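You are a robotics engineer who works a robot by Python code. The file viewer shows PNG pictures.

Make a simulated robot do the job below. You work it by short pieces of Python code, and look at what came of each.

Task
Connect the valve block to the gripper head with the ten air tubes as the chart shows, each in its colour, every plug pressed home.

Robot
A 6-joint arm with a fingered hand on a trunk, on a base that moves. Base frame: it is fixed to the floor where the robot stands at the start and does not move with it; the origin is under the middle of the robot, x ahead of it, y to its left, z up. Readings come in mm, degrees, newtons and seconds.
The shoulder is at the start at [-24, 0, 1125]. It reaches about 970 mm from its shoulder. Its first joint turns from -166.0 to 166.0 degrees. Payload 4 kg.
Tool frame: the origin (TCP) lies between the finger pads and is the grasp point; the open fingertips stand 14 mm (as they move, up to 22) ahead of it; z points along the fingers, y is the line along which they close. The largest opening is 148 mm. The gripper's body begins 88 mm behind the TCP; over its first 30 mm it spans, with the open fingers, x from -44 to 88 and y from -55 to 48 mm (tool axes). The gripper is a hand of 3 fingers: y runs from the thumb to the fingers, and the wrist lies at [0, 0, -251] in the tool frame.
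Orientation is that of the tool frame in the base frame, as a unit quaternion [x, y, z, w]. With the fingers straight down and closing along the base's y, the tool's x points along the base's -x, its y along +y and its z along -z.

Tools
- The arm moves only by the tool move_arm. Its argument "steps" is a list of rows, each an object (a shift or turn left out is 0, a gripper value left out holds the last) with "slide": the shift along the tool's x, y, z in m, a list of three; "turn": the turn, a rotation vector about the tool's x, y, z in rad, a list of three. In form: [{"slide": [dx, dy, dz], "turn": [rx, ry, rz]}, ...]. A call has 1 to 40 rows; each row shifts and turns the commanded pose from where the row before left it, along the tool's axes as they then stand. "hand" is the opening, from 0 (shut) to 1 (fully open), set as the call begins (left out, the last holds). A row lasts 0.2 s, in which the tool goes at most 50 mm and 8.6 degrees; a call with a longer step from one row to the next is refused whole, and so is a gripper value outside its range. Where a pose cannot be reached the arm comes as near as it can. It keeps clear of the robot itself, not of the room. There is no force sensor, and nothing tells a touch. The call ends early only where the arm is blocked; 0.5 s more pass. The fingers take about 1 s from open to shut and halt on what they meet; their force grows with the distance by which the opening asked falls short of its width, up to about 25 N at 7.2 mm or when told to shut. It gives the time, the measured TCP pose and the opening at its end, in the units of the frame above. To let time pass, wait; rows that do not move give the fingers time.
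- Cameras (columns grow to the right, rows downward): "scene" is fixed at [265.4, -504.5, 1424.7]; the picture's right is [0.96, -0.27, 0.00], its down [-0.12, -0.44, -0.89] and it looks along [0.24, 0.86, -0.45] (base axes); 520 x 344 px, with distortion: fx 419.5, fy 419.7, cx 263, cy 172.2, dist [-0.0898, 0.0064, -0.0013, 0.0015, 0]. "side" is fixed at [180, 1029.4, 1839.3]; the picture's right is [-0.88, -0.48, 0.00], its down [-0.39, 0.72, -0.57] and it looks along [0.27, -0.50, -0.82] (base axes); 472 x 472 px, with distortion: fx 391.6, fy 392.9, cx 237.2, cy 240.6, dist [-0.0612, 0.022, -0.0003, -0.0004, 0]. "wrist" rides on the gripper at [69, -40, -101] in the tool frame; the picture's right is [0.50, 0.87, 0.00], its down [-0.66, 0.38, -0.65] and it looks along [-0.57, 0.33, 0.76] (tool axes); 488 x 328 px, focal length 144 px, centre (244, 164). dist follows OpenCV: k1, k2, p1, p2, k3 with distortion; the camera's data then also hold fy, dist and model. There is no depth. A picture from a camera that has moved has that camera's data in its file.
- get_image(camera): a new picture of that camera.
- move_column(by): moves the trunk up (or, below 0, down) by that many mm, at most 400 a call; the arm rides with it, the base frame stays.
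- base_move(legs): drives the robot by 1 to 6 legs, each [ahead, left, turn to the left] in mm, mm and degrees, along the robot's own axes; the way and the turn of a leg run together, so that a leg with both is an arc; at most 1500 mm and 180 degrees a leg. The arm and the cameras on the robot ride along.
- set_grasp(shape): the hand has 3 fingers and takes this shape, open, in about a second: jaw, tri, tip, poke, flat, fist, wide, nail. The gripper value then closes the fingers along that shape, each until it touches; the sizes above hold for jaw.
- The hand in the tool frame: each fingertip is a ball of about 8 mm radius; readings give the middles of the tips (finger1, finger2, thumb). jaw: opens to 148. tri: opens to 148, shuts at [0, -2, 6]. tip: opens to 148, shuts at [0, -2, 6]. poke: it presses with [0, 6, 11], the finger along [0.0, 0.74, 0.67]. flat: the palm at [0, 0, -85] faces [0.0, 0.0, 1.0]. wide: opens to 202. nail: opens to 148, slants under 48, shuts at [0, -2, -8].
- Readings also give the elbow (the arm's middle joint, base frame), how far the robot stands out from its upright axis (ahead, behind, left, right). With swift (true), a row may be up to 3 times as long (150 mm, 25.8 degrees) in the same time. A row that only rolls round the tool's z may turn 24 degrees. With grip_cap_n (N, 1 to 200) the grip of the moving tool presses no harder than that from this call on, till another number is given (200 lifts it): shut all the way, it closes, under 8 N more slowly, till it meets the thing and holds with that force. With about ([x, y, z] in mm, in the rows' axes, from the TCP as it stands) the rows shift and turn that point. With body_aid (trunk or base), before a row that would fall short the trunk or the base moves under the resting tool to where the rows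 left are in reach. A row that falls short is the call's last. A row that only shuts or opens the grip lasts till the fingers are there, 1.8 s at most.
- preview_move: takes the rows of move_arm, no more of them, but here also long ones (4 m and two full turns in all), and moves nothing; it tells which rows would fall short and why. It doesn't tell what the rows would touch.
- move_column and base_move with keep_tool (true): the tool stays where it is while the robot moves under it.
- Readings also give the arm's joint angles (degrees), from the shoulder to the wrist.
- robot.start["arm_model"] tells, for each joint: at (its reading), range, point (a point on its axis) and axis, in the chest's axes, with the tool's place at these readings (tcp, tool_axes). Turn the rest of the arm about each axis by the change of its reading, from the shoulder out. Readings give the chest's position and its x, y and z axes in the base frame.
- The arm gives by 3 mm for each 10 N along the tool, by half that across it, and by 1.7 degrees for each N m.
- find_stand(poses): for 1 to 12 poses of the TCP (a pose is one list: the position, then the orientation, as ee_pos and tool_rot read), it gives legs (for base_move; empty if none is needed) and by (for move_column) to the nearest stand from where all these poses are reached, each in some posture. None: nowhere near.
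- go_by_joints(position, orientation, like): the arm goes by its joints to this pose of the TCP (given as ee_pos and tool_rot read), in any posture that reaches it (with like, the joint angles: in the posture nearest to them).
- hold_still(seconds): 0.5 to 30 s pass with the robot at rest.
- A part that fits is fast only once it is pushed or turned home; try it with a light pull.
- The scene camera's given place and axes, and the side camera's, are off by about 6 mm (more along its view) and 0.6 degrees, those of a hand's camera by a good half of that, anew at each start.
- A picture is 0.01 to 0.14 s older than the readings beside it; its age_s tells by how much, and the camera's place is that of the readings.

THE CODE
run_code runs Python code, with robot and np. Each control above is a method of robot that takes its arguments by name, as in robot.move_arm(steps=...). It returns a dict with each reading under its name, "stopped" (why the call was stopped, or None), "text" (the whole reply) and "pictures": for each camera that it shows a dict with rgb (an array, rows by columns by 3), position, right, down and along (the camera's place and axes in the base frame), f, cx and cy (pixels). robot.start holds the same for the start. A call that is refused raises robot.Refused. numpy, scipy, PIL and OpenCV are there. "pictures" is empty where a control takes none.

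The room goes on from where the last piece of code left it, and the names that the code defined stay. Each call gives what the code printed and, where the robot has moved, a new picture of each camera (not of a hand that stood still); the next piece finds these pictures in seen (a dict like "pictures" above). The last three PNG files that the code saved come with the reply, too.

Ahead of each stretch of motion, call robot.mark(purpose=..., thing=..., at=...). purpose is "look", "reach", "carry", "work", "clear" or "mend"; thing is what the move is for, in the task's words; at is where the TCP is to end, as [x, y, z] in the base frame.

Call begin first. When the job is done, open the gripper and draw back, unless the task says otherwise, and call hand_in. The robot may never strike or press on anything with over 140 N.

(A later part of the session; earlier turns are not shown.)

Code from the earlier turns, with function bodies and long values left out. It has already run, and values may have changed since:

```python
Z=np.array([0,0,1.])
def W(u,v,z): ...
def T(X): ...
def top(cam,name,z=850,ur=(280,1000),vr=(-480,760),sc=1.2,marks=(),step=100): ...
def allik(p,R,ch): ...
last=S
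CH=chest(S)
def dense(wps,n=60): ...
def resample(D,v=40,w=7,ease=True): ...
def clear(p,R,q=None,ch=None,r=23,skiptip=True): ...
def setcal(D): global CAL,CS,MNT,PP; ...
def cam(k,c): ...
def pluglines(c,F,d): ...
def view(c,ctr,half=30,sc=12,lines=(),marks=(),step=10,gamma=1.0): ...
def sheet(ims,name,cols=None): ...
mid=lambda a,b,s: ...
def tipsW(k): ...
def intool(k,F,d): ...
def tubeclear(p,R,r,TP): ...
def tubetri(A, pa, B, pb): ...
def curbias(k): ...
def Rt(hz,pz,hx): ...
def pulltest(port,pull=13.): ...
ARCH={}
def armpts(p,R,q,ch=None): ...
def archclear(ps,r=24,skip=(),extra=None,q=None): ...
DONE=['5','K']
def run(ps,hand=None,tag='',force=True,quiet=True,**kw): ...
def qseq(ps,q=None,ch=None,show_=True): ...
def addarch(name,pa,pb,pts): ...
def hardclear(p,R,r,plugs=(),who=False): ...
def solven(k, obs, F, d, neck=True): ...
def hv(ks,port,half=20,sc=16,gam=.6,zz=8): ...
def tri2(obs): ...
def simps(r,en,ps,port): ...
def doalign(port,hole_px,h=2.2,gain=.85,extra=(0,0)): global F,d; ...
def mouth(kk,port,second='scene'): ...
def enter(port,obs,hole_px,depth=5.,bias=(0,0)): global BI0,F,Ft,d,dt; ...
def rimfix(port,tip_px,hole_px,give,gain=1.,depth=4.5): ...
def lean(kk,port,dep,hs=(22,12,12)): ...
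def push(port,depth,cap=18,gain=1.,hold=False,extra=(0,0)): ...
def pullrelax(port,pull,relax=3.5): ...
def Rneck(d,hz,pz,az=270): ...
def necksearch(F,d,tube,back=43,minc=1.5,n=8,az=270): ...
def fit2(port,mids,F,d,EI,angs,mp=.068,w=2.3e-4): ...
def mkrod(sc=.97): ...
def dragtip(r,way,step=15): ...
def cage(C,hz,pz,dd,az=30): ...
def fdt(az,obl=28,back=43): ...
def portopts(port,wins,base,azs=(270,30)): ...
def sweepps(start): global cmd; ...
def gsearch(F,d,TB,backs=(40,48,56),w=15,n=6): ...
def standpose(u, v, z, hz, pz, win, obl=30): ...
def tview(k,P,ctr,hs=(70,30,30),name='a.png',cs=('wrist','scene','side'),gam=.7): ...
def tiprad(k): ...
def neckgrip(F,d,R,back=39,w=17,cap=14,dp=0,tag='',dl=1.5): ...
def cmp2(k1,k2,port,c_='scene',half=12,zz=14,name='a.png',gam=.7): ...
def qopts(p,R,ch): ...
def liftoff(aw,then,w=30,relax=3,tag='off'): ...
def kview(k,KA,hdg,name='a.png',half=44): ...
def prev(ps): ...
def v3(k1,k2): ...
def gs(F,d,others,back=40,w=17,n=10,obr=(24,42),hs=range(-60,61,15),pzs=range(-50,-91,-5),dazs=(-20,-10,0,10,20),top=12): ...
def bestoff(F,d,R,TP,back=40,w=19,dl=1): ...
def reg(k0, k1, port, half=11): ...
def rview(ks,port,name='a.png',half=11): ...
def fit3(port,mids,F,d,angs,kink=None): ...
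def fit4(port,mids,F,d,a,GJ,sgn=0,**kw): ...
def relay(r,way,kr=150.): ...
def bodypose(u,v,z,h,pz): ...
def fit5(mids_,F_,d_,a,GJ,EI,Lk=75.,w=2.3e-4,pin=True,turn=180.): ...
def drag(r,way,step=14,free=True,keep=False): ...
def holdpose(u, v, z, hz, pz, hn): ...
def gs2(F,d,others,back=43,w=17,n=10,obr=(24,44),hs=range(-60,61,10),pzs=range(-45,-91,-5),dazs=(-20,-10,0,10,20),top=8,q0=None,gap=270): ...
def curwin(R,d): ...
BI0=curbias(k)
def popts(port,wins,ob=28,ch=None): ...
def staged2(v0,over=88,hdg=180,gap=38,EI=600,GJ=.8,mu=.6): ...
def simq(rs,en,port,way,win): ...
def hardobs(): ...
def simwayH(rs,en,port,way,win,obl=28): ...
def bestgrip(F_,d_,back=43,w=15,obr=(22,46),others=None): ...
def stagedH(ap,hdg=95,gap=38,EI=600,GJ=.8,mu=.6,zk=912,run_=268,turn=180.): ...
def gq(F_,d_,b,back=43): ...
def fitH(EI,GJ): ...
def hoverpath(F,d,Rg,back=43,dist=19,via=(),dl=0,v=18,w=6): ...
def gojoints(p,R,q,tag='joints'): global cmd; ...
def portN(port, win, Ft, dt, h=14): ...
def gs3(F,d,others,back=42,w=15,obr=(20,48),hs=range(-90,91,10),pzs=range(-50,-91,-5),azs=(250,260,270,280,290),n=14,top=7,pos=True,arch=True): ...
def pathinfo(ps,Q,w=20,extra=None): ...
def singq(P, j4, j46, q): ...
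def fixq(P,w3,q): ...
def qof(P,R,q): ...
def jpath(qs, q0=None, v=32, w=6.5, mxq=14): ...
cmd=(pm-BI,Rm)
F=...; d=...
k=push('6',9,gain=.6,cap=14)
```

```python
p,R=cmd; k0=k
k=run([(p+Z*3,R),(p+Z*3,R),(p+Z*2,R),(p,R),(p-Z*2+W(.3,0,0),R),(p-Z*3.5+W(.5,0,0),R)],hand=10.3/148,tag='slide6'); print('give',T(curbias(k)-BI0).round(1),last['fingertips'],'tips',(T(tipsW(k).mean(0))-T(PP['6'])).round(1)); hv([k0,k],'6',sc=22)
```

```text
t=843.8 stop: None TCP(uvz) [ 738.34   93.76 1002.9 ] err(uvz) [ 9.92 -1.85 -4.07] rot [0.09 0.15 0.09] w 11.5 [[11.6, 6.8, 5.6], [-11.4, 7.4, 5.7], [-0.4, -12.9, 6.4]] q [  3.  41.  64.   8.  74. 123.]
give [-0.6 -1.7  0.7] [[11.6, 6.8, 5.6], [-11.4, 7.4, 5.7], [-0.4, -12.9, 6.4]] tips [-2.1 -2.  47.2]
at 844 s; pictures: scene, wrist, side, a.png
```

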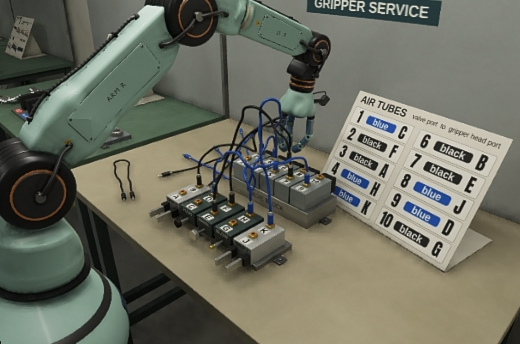

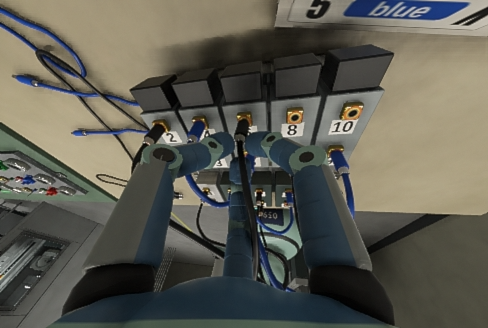

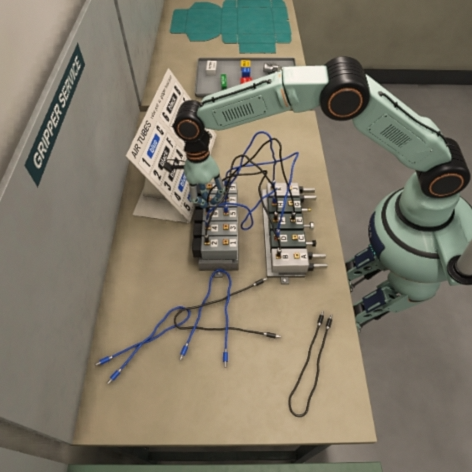

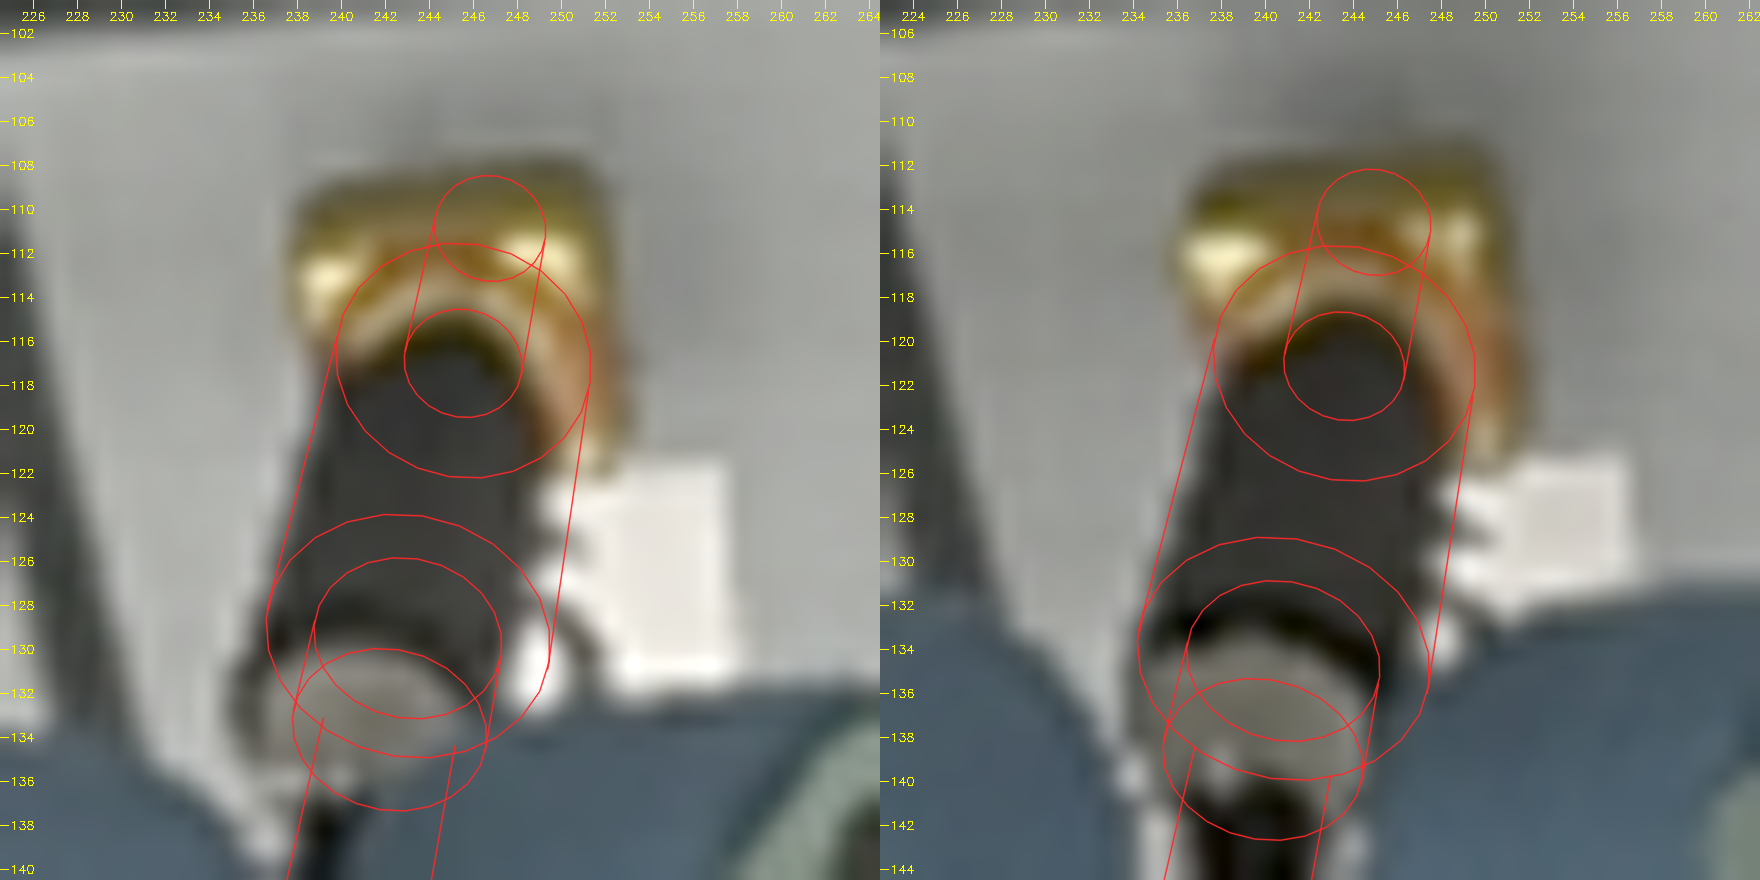

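```python
p,R=cmd; k0=k; p=p+W(1.6,1.7,1.)
k=run([(p-Z*t,R) for t in (0,0,0,2.5,5,7.5,10,12.5,14,14)],hand=0,tag='push6b',grip_cap_n=18); print('give',T(curbias(k)-BI0).round(1),last['fingertips'],'tips',(T(tipsW(k).mean(0))-T(PP['6'])).round(1)); hv([k0,k],'6',sc=22)
```

```text
t=846.3 stop: None TCP(uvz) [739.27  96.23 995.  ] err(uvz) [ 9.25 -1.09  1.03] rot [ 0.21 -0.06 -0.05] w 0.0 [[9.8, 6.2, 6.4], [-8.0, 4.8, 6.9], [-0.1, -7.3, 7.4]] q [  3.  41.  64.   8.  73. 123.]
give [-1.1 -0.8  6.6] [[9.8, 6.2, 6.4], [-8.0, 4.8, 6.9], [-0.1, -7.3, 7.4]] tips [-1.1 -0.3 38.9]
at 846 s; pictures: scene, wrist, side, a.png
```

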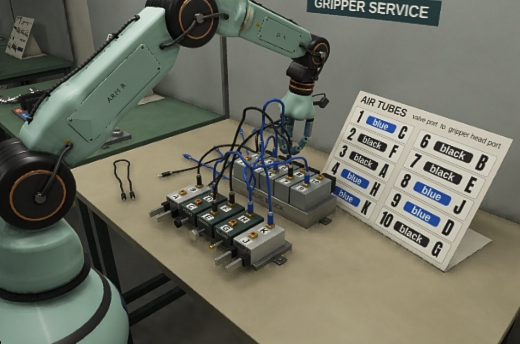

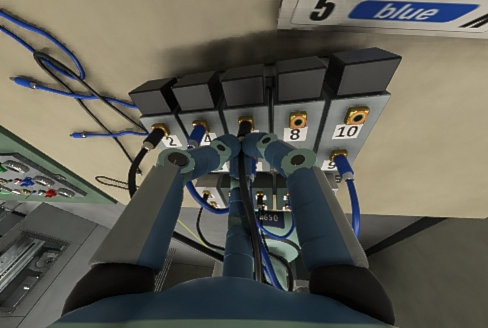

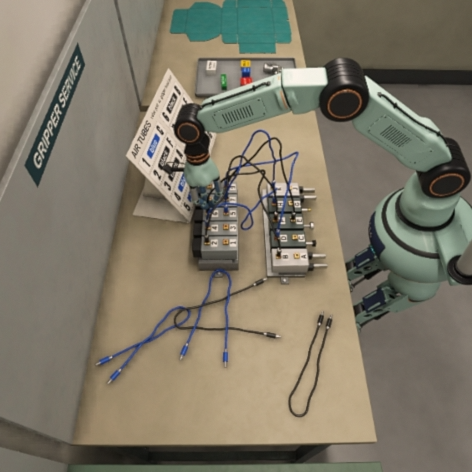

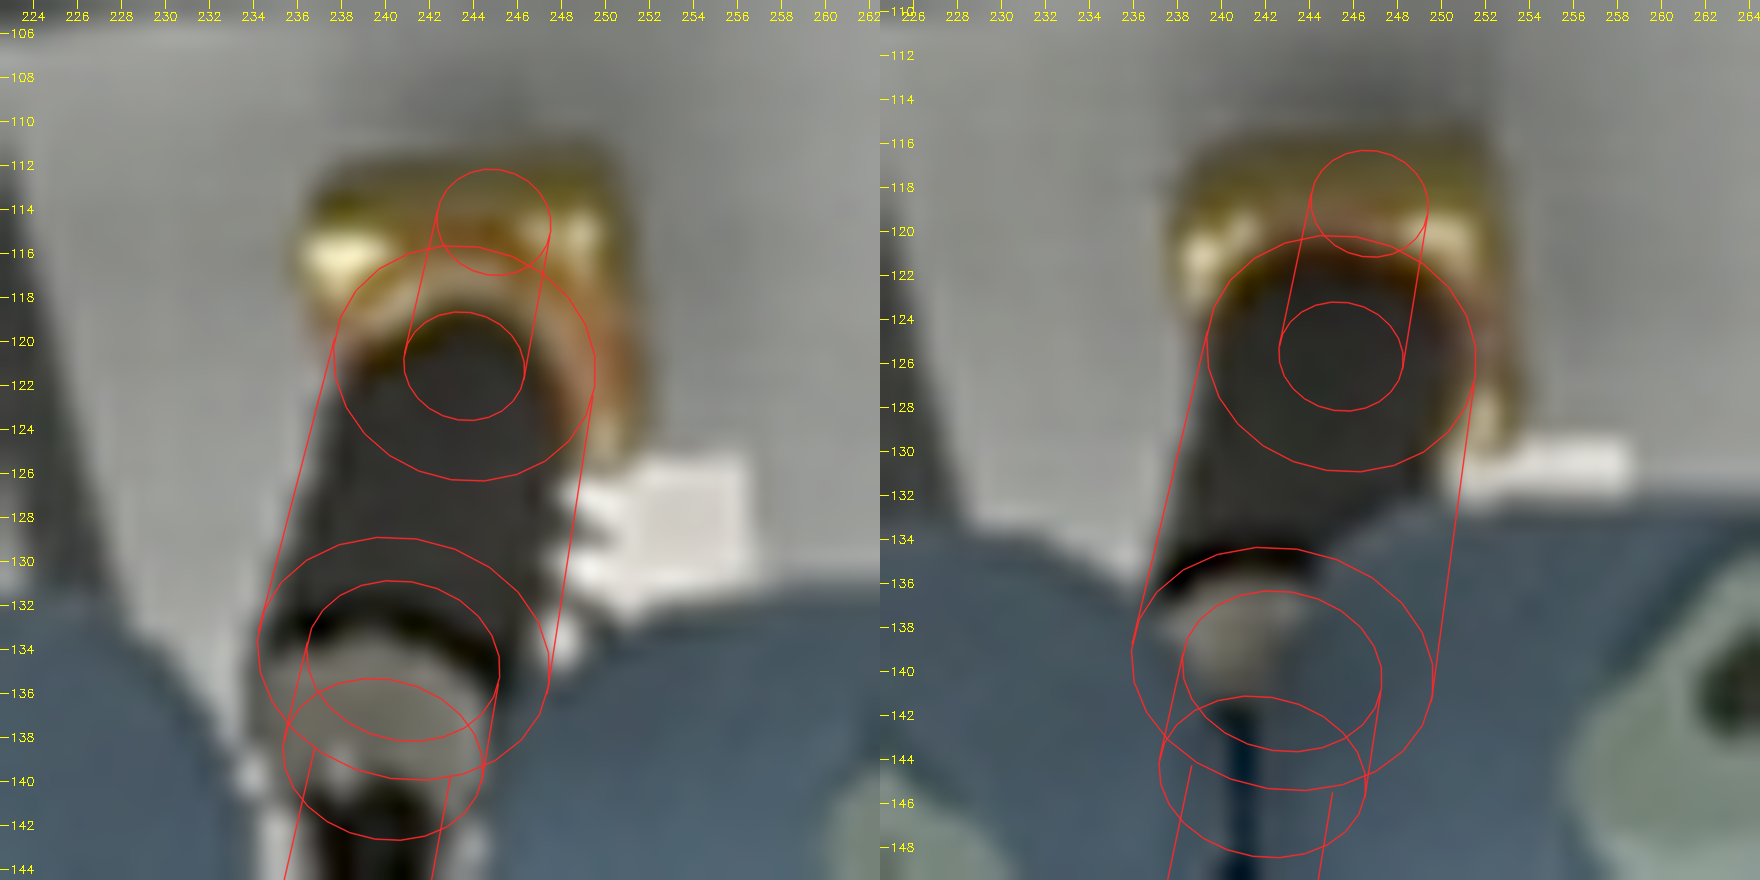

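```python
k=push('6',4,gain=.5,hold=True)
```

```text
t=847.3 stop: None TCP(uvz) [738.3   96.54 993.9 ] err(uvz) [ 7.74 -0.92  3.93] rot [ 0.14 -0.16 -0.05] w 0.0 [[9.8, 6.2, 6.4], [-8.0, 4.8, 6.9], [-0.1, -7.3, 7.4]] q [  3.  41.  64.   8.  73. 123.]
give [-1.3 -0.9  9.2] [[9.8, 6.2, 6.4], [-8.0, 4.8, 6.9], [-0.1, -7.3, 7.4]] tips [-0.8 -0.2 37.6]
at 847 s; pictures: scene, wrist, side, a.png
```

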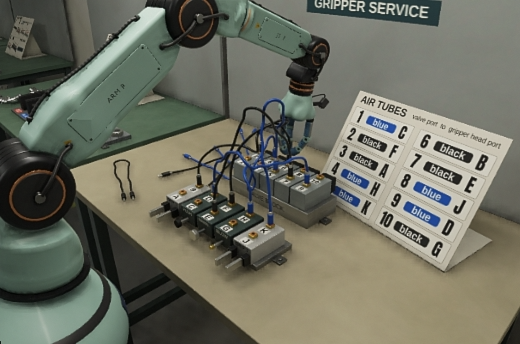

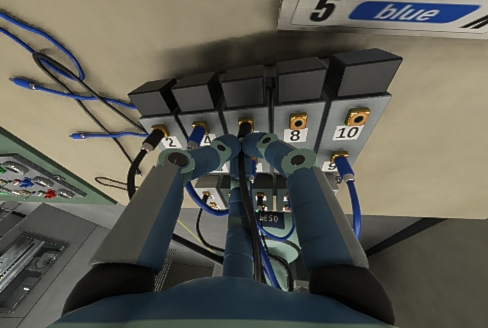

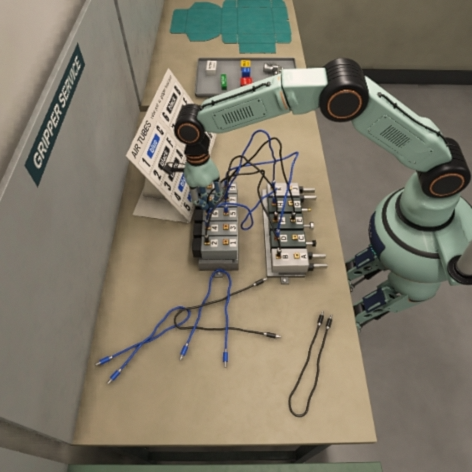

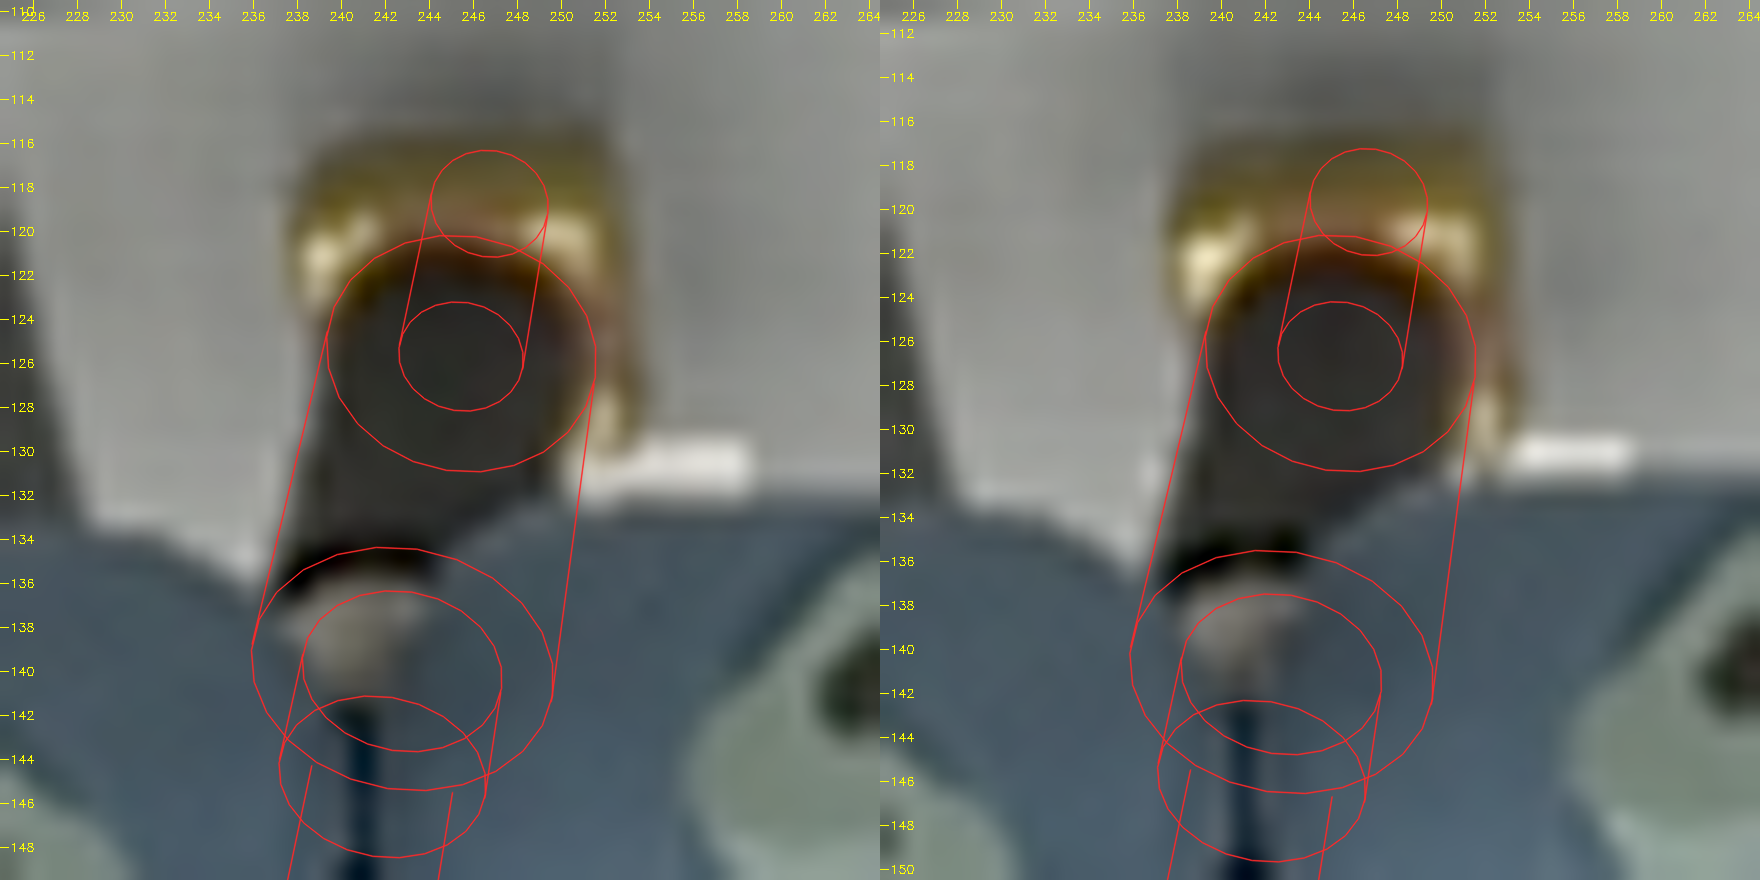

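```python
k0=k; k=pulltest('6',17.5); print(last['fingertips'],'tips',(T(tipsW(k).mean(0))-T(PP['6'])).round(1)); hv([k0,k],'6',sc=22)
```

```text
t=848.5 stop: None TCP(uvz) [ 738.95   97.09 1000.9 ] err(uvz) [ 8.39 -0.37 -6.57] rot [ 0.25  0.2  -0.04] w 0.0 [[9.0, 6.0, 7.9], [-8.0, 4.8, 6.9], [-0.1, -8.0, 8.4]] q [  3.  41.  63.   8.  74. 123.]
pull give [-0.  -0.  -0.9]
[[9.0, 6.0, 7.9], [-8.0, 4.8, 6.9], [-0.1, -8.0, 8.4]] tips [ 0.4  1.2 44.2]
at 848 s; pictures: scene, wrist, side, a.png
```

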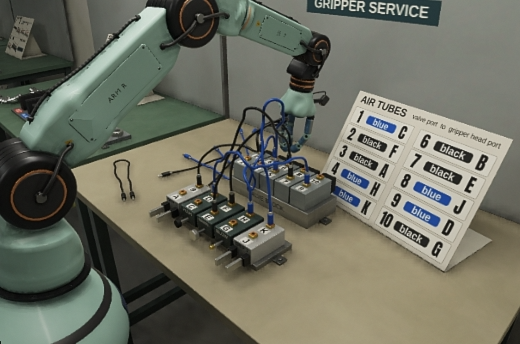

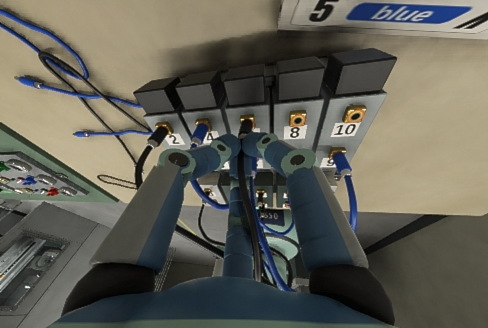

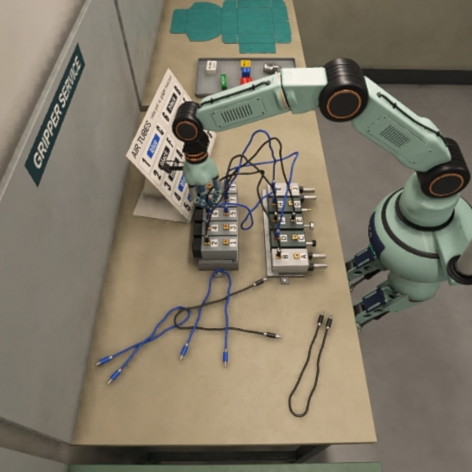

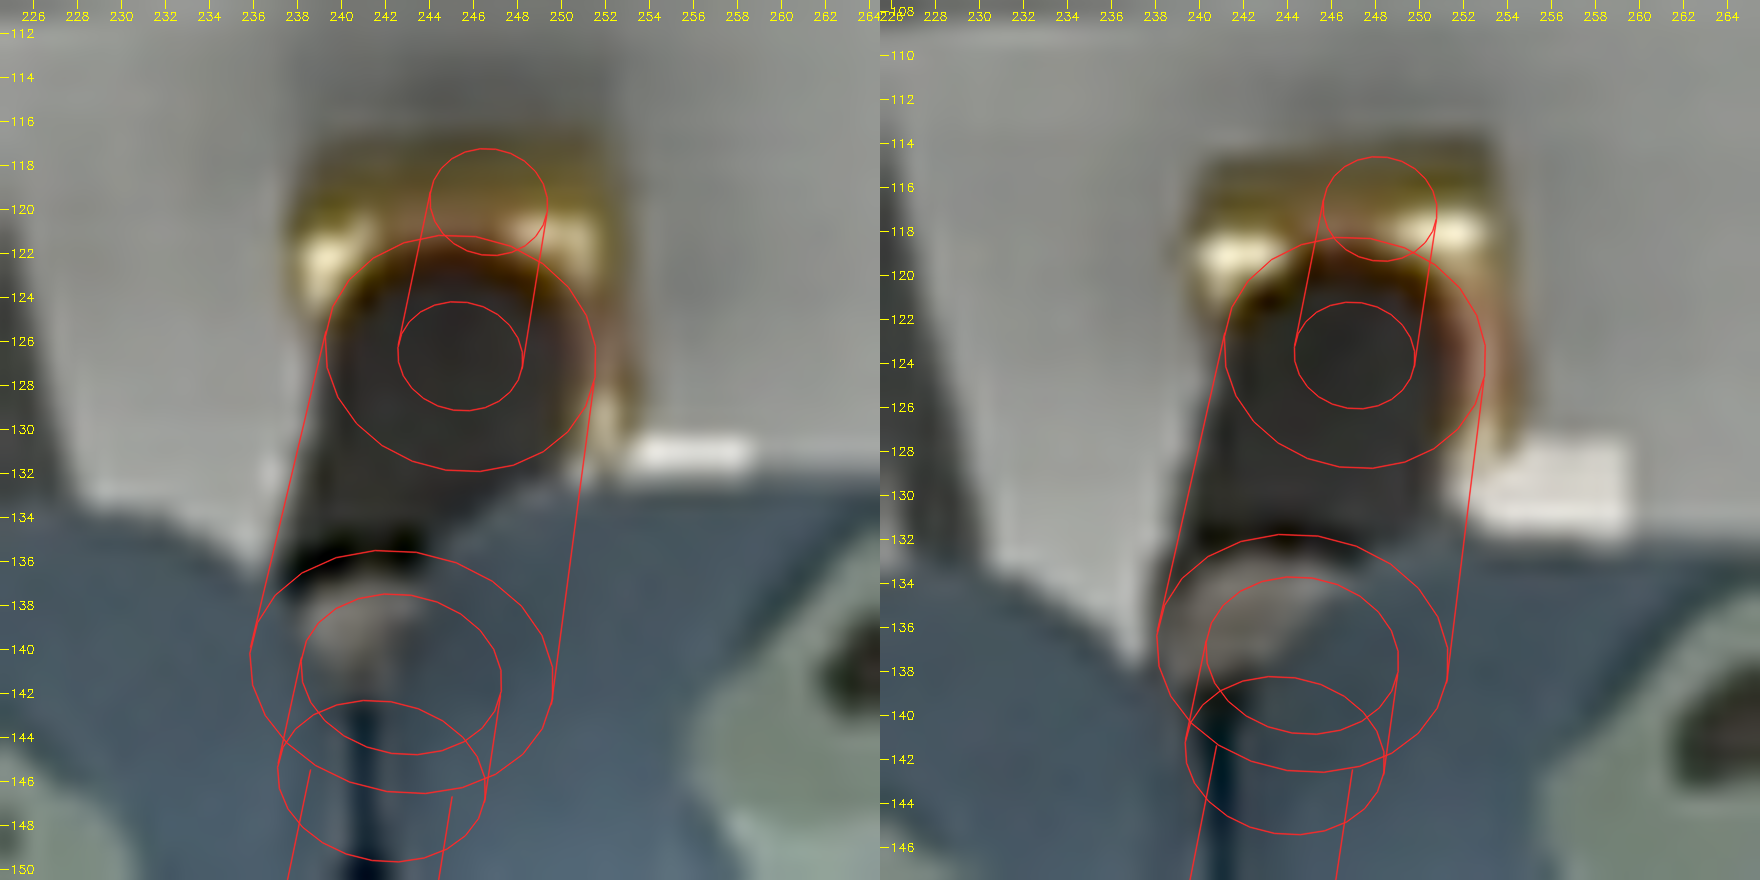

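```python
p,R=cmd; k=run([(p+Z*1.6,R)]*2,tag='pull6b'); print('give',T(curbias(k)-BI0).round(1))
def seatview(k,ports,name='a.png',c_='wrist',half=16):
    cc=cam(k,c_); ims=[];ims2=[]
    for n in ports:
        ctr=cc.proj(PP[n]+Z*12); s_=int(min(1900/len(ports),600)//(2*half)); ims.append(view(cc,ctr,half,s_,pluglines(cc,PP[n],-Z),gamma=.7,step=5)); ims2.append(view(cc,ctr,half,s_,gamma=.7,step=5))
    sheet(ims+ims2,name,len(ports))
seatview(k,['2','4','6','9'],half=22)
```

```text
t=849.3 stop: None TCP(uvz) [ 740.07   97.04 1001.7 ] err(uvz) [ 9.51 -0.42 -7.37] rot [ 0.25  0.2  -0.04] w 0.0 [[9.0, 6.0, 7.9], [-8.0, 4.8, 6.9], [-0.1, -8.0, 8.4]] q [  3.  41.  63.   8.  74. 123.]
give [ 0.2  0.2 -1.9]
at 849 s; pictures: scene, wrist, side, a.png
```

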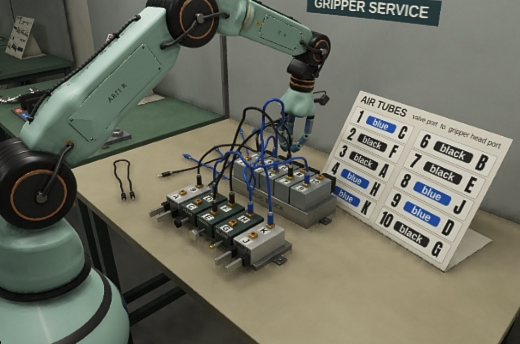

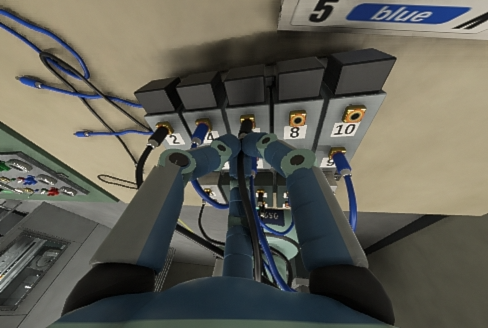

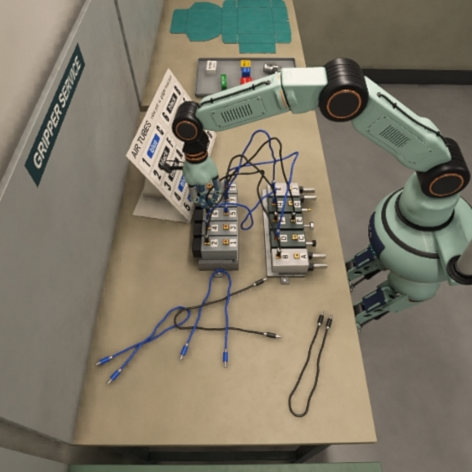

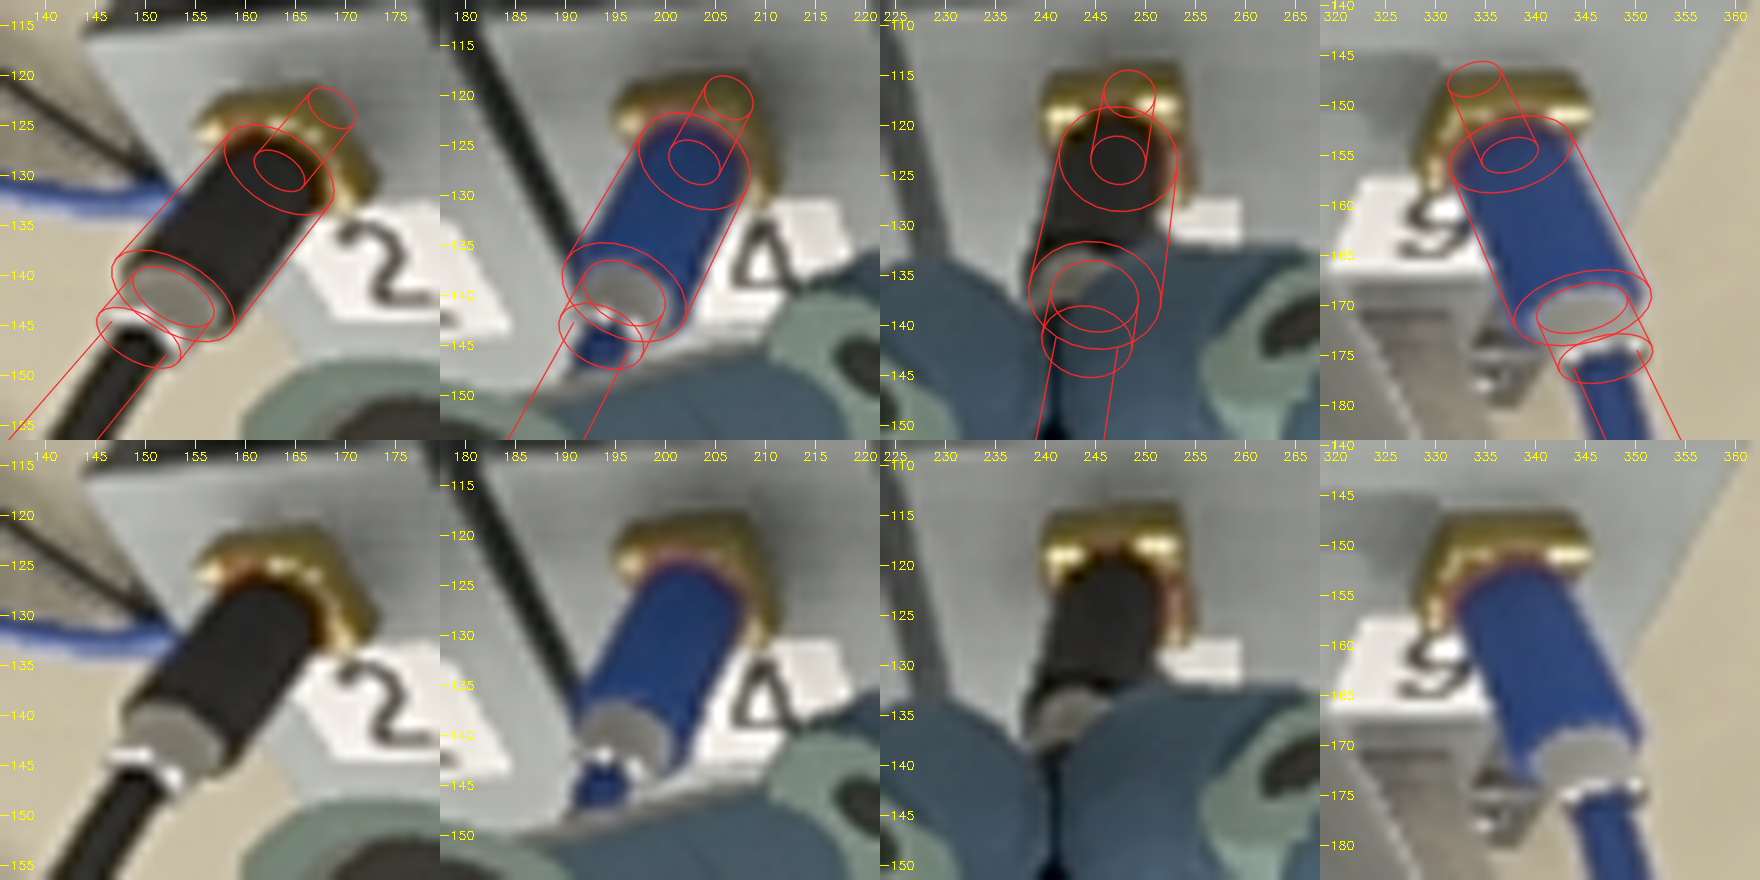

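```python
DONE.append('6'); BI=BI0.copy()
p,R=cmd; pe=p+W(42,50,120); R1=Rt(200,-86,305)
robot.mark(purpose='clear',thing='plug in port 6',at=[float(x) for x in pe+BI])
ps=[(p-Z*2.5,R)]*3+resample(dense([(p-Z*2.5,R),(p+W(3,1,16),R),(p+W(22,10,45),R),(p+W(38,28,85),mid(R,R1,.6)),(pe,R1)]),22,6); qseq(ps); print([int(clear(p_+BI,R_)[0]) for p_,R_ in ps]); print(archclear(ps,22))
k=run(ps,hand=28/148,tag='off6')
cs=cam(k,'scene'); sd=cam(k,'side'); cw=cam(k,'wrist')
sheet([view(cs,(250,150),75,6,gamma=.7,step=10),view(sd,(250,200),75,6,gamma=.7,step=10)],'b.png',2)
```

```text
j3 [67, 67, 67, 66, 62, 56, 51, 47, 42, 37, 34, 32]
j4 [7, 7, 7, 7, 7, 7, 6, 4, 1, 0, -1, -2]
j5 [73, 73, 73, 74, 78, 82, 85, 88, 91, 94, 97, 98]
j6 [123, 123, 123, 124, 124, 125, 128, 135, 142, 146, 149, 150]
[66, 66, 66, 76, 84, 84, 88, 96, 109, 125, 135, 140]
[0, 0, 0, 4, 17, 26, 37, 47, 49, 55, 60, 61]
t=852.2 stop: None TCP(uvz) [ 784.39  146.59 1124.9 ] err(uvz) [11.83 -0.87 -4.17] rot [-0.2  -0.02  0.03] w 28.3 [[19.9, 12.2, 5.8], [-19.9, 11.5, 5.9], [-0.3, -21.6, 6.4]] q [ -5.  52.  22.  -2. 103. 150.]
at 852 s; pictures: scene, wrist, side, b.png
```

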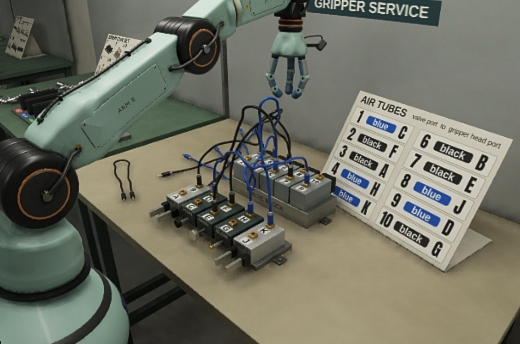

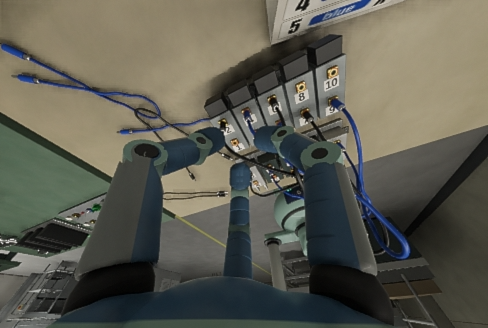

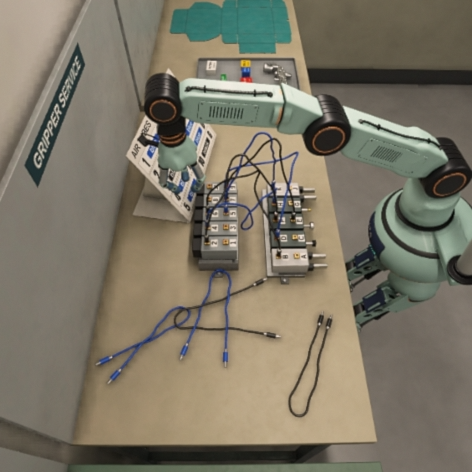

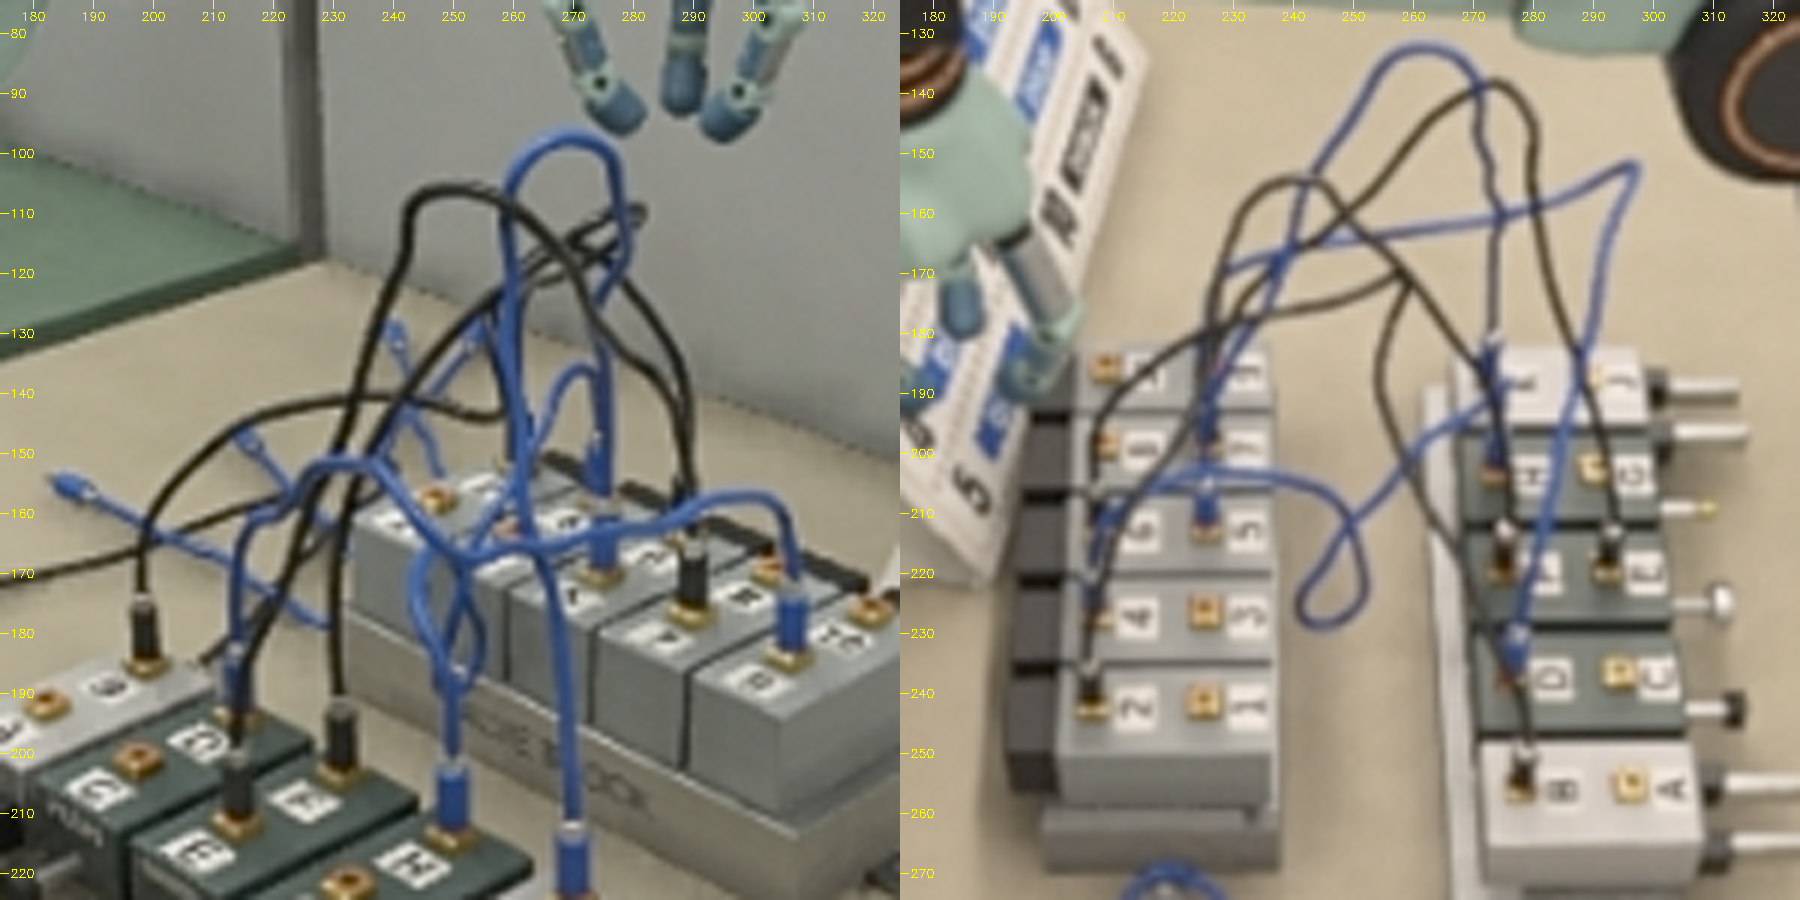

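```python
sheet([view(cs,(265,130),32,14,gamma=.7,step=5),view(sd,(240,185),42,10,gamma=.7,step=5)],'b.png',2)
print('6B'); a=tubetri(sd,[(207.5,195),(213,187),(225,180),(240,176),(252,173)],cs,[(289,156),(289,143),(285,131),(278,121),(272,118),(265,121),(258,124),(256,128)])
b=tubetri(sd,[(259,171),(256,180),(254.5,190),(258,201),(265,213),(271,224),(277,235)],cs,[(256,126),(259,140),(257,144),(247,143),(236,140.5),(222,142),(208,149),(200,160),(198,172)])
print('2F'); c=tubetri(sd,[(273,193),(268,183),(258,170),(248,158),(241,154)],cs,[(231,192),(231,170),(235,152),(243,139),(255,126),(268,115),(280,109)])
e=tubetri(sd,[(233,157),(228,168),(227,180),(223,195),(213,208),(207,222)],cs,[(281,109),(279,115),(272,119),(262,122),(259,130),(260,150)])
```

```text
6B
(207.5, 195) [ 732.  113. 1043.] 0.0
(213, 187) [ 718.   89. 1049.] 1.5
(225, 180) [ 686.   50. 1034.] 0.0
(240, 176) [ 644.   90. 1091.] 0.2
(252, 173) [ 613.   81. 1093.] 0.0
(259, 171) [ 592.   60. 1079.] 0.1
(256, 180) [ 600.   70. 1054.] 0.1
(254.5, 190) [ 605.   97. 1044.] 0.0
(258, 201) [ 597.  134. 1042.] 0.1
(265, 213) [ 579.  169. 1034.] 0.1
(271, 224) [ 564.  193. 1018.] 0.1
(277, 235) [547. 211. 992.] 0.2
2F
(273, 193) [ 553.   96. 1031.] 0.1
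(268, 183) [ 569.   88. 1062.] 0.1
(258, 170) [ 596.   73. 1096.] 0.2
(248, 158) [ 623.   54. 1121.] 0.1
(241, 154) [ 641.   46. 1128.] 0.1
(233, 157) [ 662.   54. 1125.] 0.9
(228, 168) [ 676.   73. 1104.] 0.0
(227, 180) [ 679.   98. 1086.] 0.1
(223, 195) [ 689.  135. 1068.] 0.2
(213, 208) [ 716.  165. 1052.] 0.2
(207, 222) [ 732.  193. 1029.] 0.1
at 852 s; pictures: b.png
```

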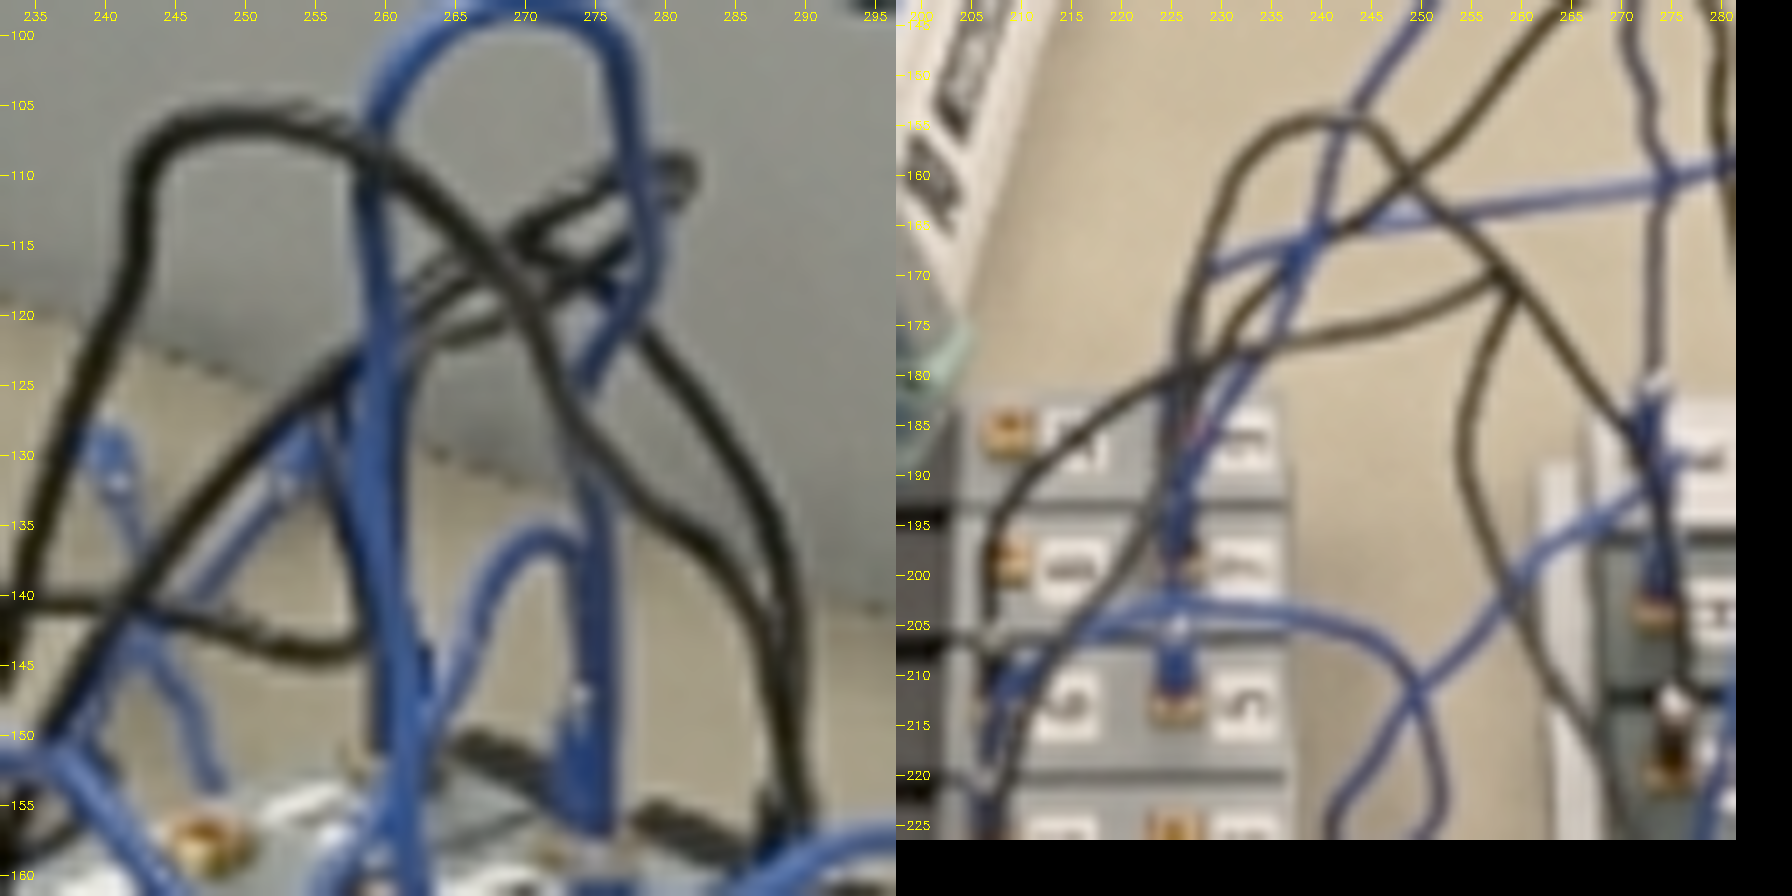

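```python
addarch('6B','6','B',[(736,105,1015),(730,113,1046),(712,112,1074),(680,104,1089),(644,90,1091),(613,78,1090),(592,60,1079),(600,70,1054),(605,97,1044),(597,134,1042),(579,169,1034),(564,193,1018),(547,211,992)])
addarch('2F','F','2',[(543,97,990),(553,96,1031),(569,88,1062),(596,73,1096),(623,54,1121),(641,46,1128),(662,54,1125),(676,73,1104),(679,98,1086),(689,135,1068),(716,165,1052),(732,193,1029)])
def popts2(port,wins,obs=(5,25),ch=None):
    for ob in obs:
        dt_=np.array([np.sin(np.radians(ob))*.3,-np.sin(np.radians(ob))*.95,np.cos(np.radians(ob))]); dt_/=np.linalg.norm(dt_); Ft_=np.array([0,0,5.])+43*dt_
        for win in wins:
            p,R=portN(port,win,Ft_,dt_,h=-12); qs=[q for q in allik(p,R,ch or CH) if q[4]>0]
            if not qs: print(port,ob,win,'no reach'); continue
            q=qs[0]; A=armpts(p,R,q)
            print(port,ob,win,q.round().astype(int),'%.0f %s'%clear(p,R,q,ch or CH),'fing',{n:int(tubeclear(p,R,10,v)) for n,v in ARCH.items() if tubeclear(p,R,10,v)<10},hardclear(p,R,20,DONE,True))
popts2('3',range(90,300,20)); popts2('1',range(90,300,30),obs=(10,)); popts2('A',range(120,300,30),obs=(10,)); popts2('C',range(120,300,30),obs=(10,))
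top(cam(k,'side'),'a.png',z=853,ur=(320,1050),vr=(180,720),sc=2.2,step=50)
```

```text
6B length 497
2F length 491
3 5 90 [ -3  28  88   5  55 -92] 68 valve:fing fing {'5K': -5, '4H': 3, '2F': -9, '6B': -9} (17.6, 'plug5', 'f2.4')
3 5 110 [  -3   29   86    5   57 -112] 68 valve:fing fing {'5K': -2, '4H': 6, '2F': -8, '7E': 1, '6B': -9} (20.6, 'plug5', 'f2.3')
3 5 130 [  -3   30   84    5   60 -131] 68 valve:fing fing {'5K': -7, '4H': 4, '2F': -8, '7E': 0, '6B': -12} (26.8, 'plug5', 'f2.2')
3 5 150 [  -4   31   83    4   62 -150] 68 valve:fing fing {'4H': -4, '2F': -6, '6B': -7} (22.4, 'plug4', 'f2.3')
3 5 170 [  -4   32   81    2   64 -169] 68 valve:fing fing {'4H': -11, '2F': -5, '6B': -5} (18.1, 'plug4', 'f2.4')
3 5 190 [ -5  32  81   0  65 173] 68 valve:fing fing {'5K': 0, '4H': -4, '2F': -12, '6B': -8} (18.5, 'plug4', 'f2.4')
3 5 210 [ -6  32  81  -2  65 155] 68 valve:fing fing {'5K': 2, '4H': 0, '2F': -7, '6B': -9} (20.0, 'plug5', 'f0.2')
3 5 230 [ -7  32  81  -4  64 136] 68 valve:fing fing {'4H': 2, '2F': -4, '6B': -9} (22.7, 'plug5', 'f0.1')
3 5 250 [ -7  31  83  -5  62 118] 68 valve:fing fing {'4H': -1, '2F': 0, '6B': -4} (27.7, 'plug5', 'f0.0')
3 5 270 [-8 30 84 -6 60 99] 68 valve:fing fing {'4H': -8, '2F': 0, '6B': 3} (23.7, 'plug4', 'f0.2')
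3 5 290 [-8 29 86 -7 58 79] 68 valve:fing fing {'4H': -9, '2F': 0, '6B': 7} (20.2, 'plug4', 'f0.2')
3 25 90 [   6   31   87   30   61 -130] 52 valve:fing fing {'5K': -3, '4H': 6, '2F': -33, '7E': 0, '6B': -35} (10.2, 'plug5', 'f2.6')
3 25 110 [   5   36   78   24   72 -143] 52 valve:fing fing {'5K': 9, '4H': 0, '2F': -20, '7E': -1, '6B': -29} (19.4, 'plug5', 'f2.6')
3 25 130 [   3   41   68   19   82 -156] 52 valve:fing fing {'5K': 8, '4H': -10, '2F': -10, '6B': -23} (18.5, 'plug4', 'f2.5')
3 25 150 [   0   45   60   12   90 -170] 52 valve:fing fing {'5K': 0, '4H': -6, '2F': 0, '6B': -15} (9.7, 'plug4', 'f2.6')
3 25 170 [ -3  48  54   5  95 175] 52 valve:fing fing {'5K': 0, '4H': -7, '2F': 4, '6B': -7} (7.7, 'plug4', 'f2.6')
3 25 190 [ -6  49  53  -2  96 159] 52 valve:fing fing {'4H': 2, '2F': 1, '6B': -13} (14.3, 'plug4', 'f2.6')
3 25 210 [-10  47  56 -10  93 144] 52 valve:fing fing {'4H': 1, '2F': -10, '6B': -6} (19.4, 'plug2', 'f2.10')
3 25 230 [-12  43  63 -17  86 129] 52 valve:fing fing {'4H': -5, '2F': 3, '6B': 0} (24.8, 'plug2', 'f2.9')
3 25 250 [-15  39  73 -23  77 116] 52 valve:fing fing {'4H': -9, '2F': 7} (24.4, 'plug4', 'f0.3')
3 25 270 [-16  34  82 -28  67 102] 52 valve:fing fing {'4H': -1, '2F': -2} (21.3, 'plug4', 'f0.2')
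3 25 290 [-17  28  92 -33  56  89] 52 valve:fing fing {'4H': -3, '2F': -12} (21.8, 'plug4', 'f0.1')
1 10 90 [ -7  28  89  11  53 -95] 64 valve:fing fing {'4H': 2, '2F': -6} (26.9, 'plug2', 'f1.0')
1 10 120 [  -6   31   83   10   61 -124] 64 valve:fing fing {'4H': 3, '2F': -9, '6B': -15} (30.4, 'plug2', 'f2.0')
1 10 150 [  -7   34   77    7   68 -151] 64 valve:fing fing {'2F': -4, '6B': -5} (19.9, 'plug2', 'f2.4')
1 10 180 [  -9   36   73    3   72 -177] 64 valve:fing fing {'2F': -5} (15.5, 'plug2', 'f2.5')
1 10 210 [-11  37  72  -3  73 157] 64 valve:fing fing {'2F': -6} (23.2, 'plug2', 'f2.3')
1 10 240 [-14  36  75  -8  71 131] 64 valve:fing fing {'2F': -13} (31.8, 'plug2', 'f0.0')
1 10 270 [-15  33  80 -12  65 105] 65 valve:fing fing {'2F': -10} (22.9, 'plug2', 'f0.2')
A 10 120 [ -13   11  126   14   37 -123] 64 head:fing fing {} (30.4, 'plugB', 'f2.0')
A 10 150 [ -15   13  122    9   43 -148] 64 head:fing fing {'6B': 3} (19.9, 'plugB', 'f2.4')
A 10 180 [ -17   15  119    4   47 -171] 64 head:fing fing {'6B': 2} (15.5, 'plugB', 'f2.5')
A 10 210 [-20  16 118  -3  49 167] 64 head:fing fing {} (23.2, 'plugB', 'f2.3')
A 10 240 [-23  15 119 -10  48 145] 65 head:fing fing {} (31.8, 'plugB', 'f0.0')
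A 10 270 [-26  14 122 -16  45 122] 66 head:fing fing {'6B': 6} (22.9, 'plugB', 'f0.2')
C 10 120 [  -3    9  128   15   38 -134] 64 head:fing fing {'9D': -6} (30.4, 'plugD', 'f2.0')
C 10 150 [  -5   12  124   10   44 -158] 64 head:fing fing {'7E': -5, '9D': -20} (19.9, 'plugD', 'f2.4')
C 10 180 [  -8   13  122    3   47 -180] 64 head:fing fing {'2F': -12, '9D': -1} (15.5, 'plugD', 'f2.5')
C 10 210 [-11  14 121  -4  48 158] 64 head:fing fing {'9D': 7, '6B': -1} (23.2, 'plugD', 'f2.3')
C 10 240 [-14  13 123 -10  46 137] 64 head:fing fing {'9D': -6, '6B': 5} (31.8, 'plugD', 'f0.0')
C 10 270 [-17  11 126 -17  42 114] 64 head:fing fing {'9D': -6} (22.9, 'plugD', 'f0.2')
at 852 s; pictures: a.png
```

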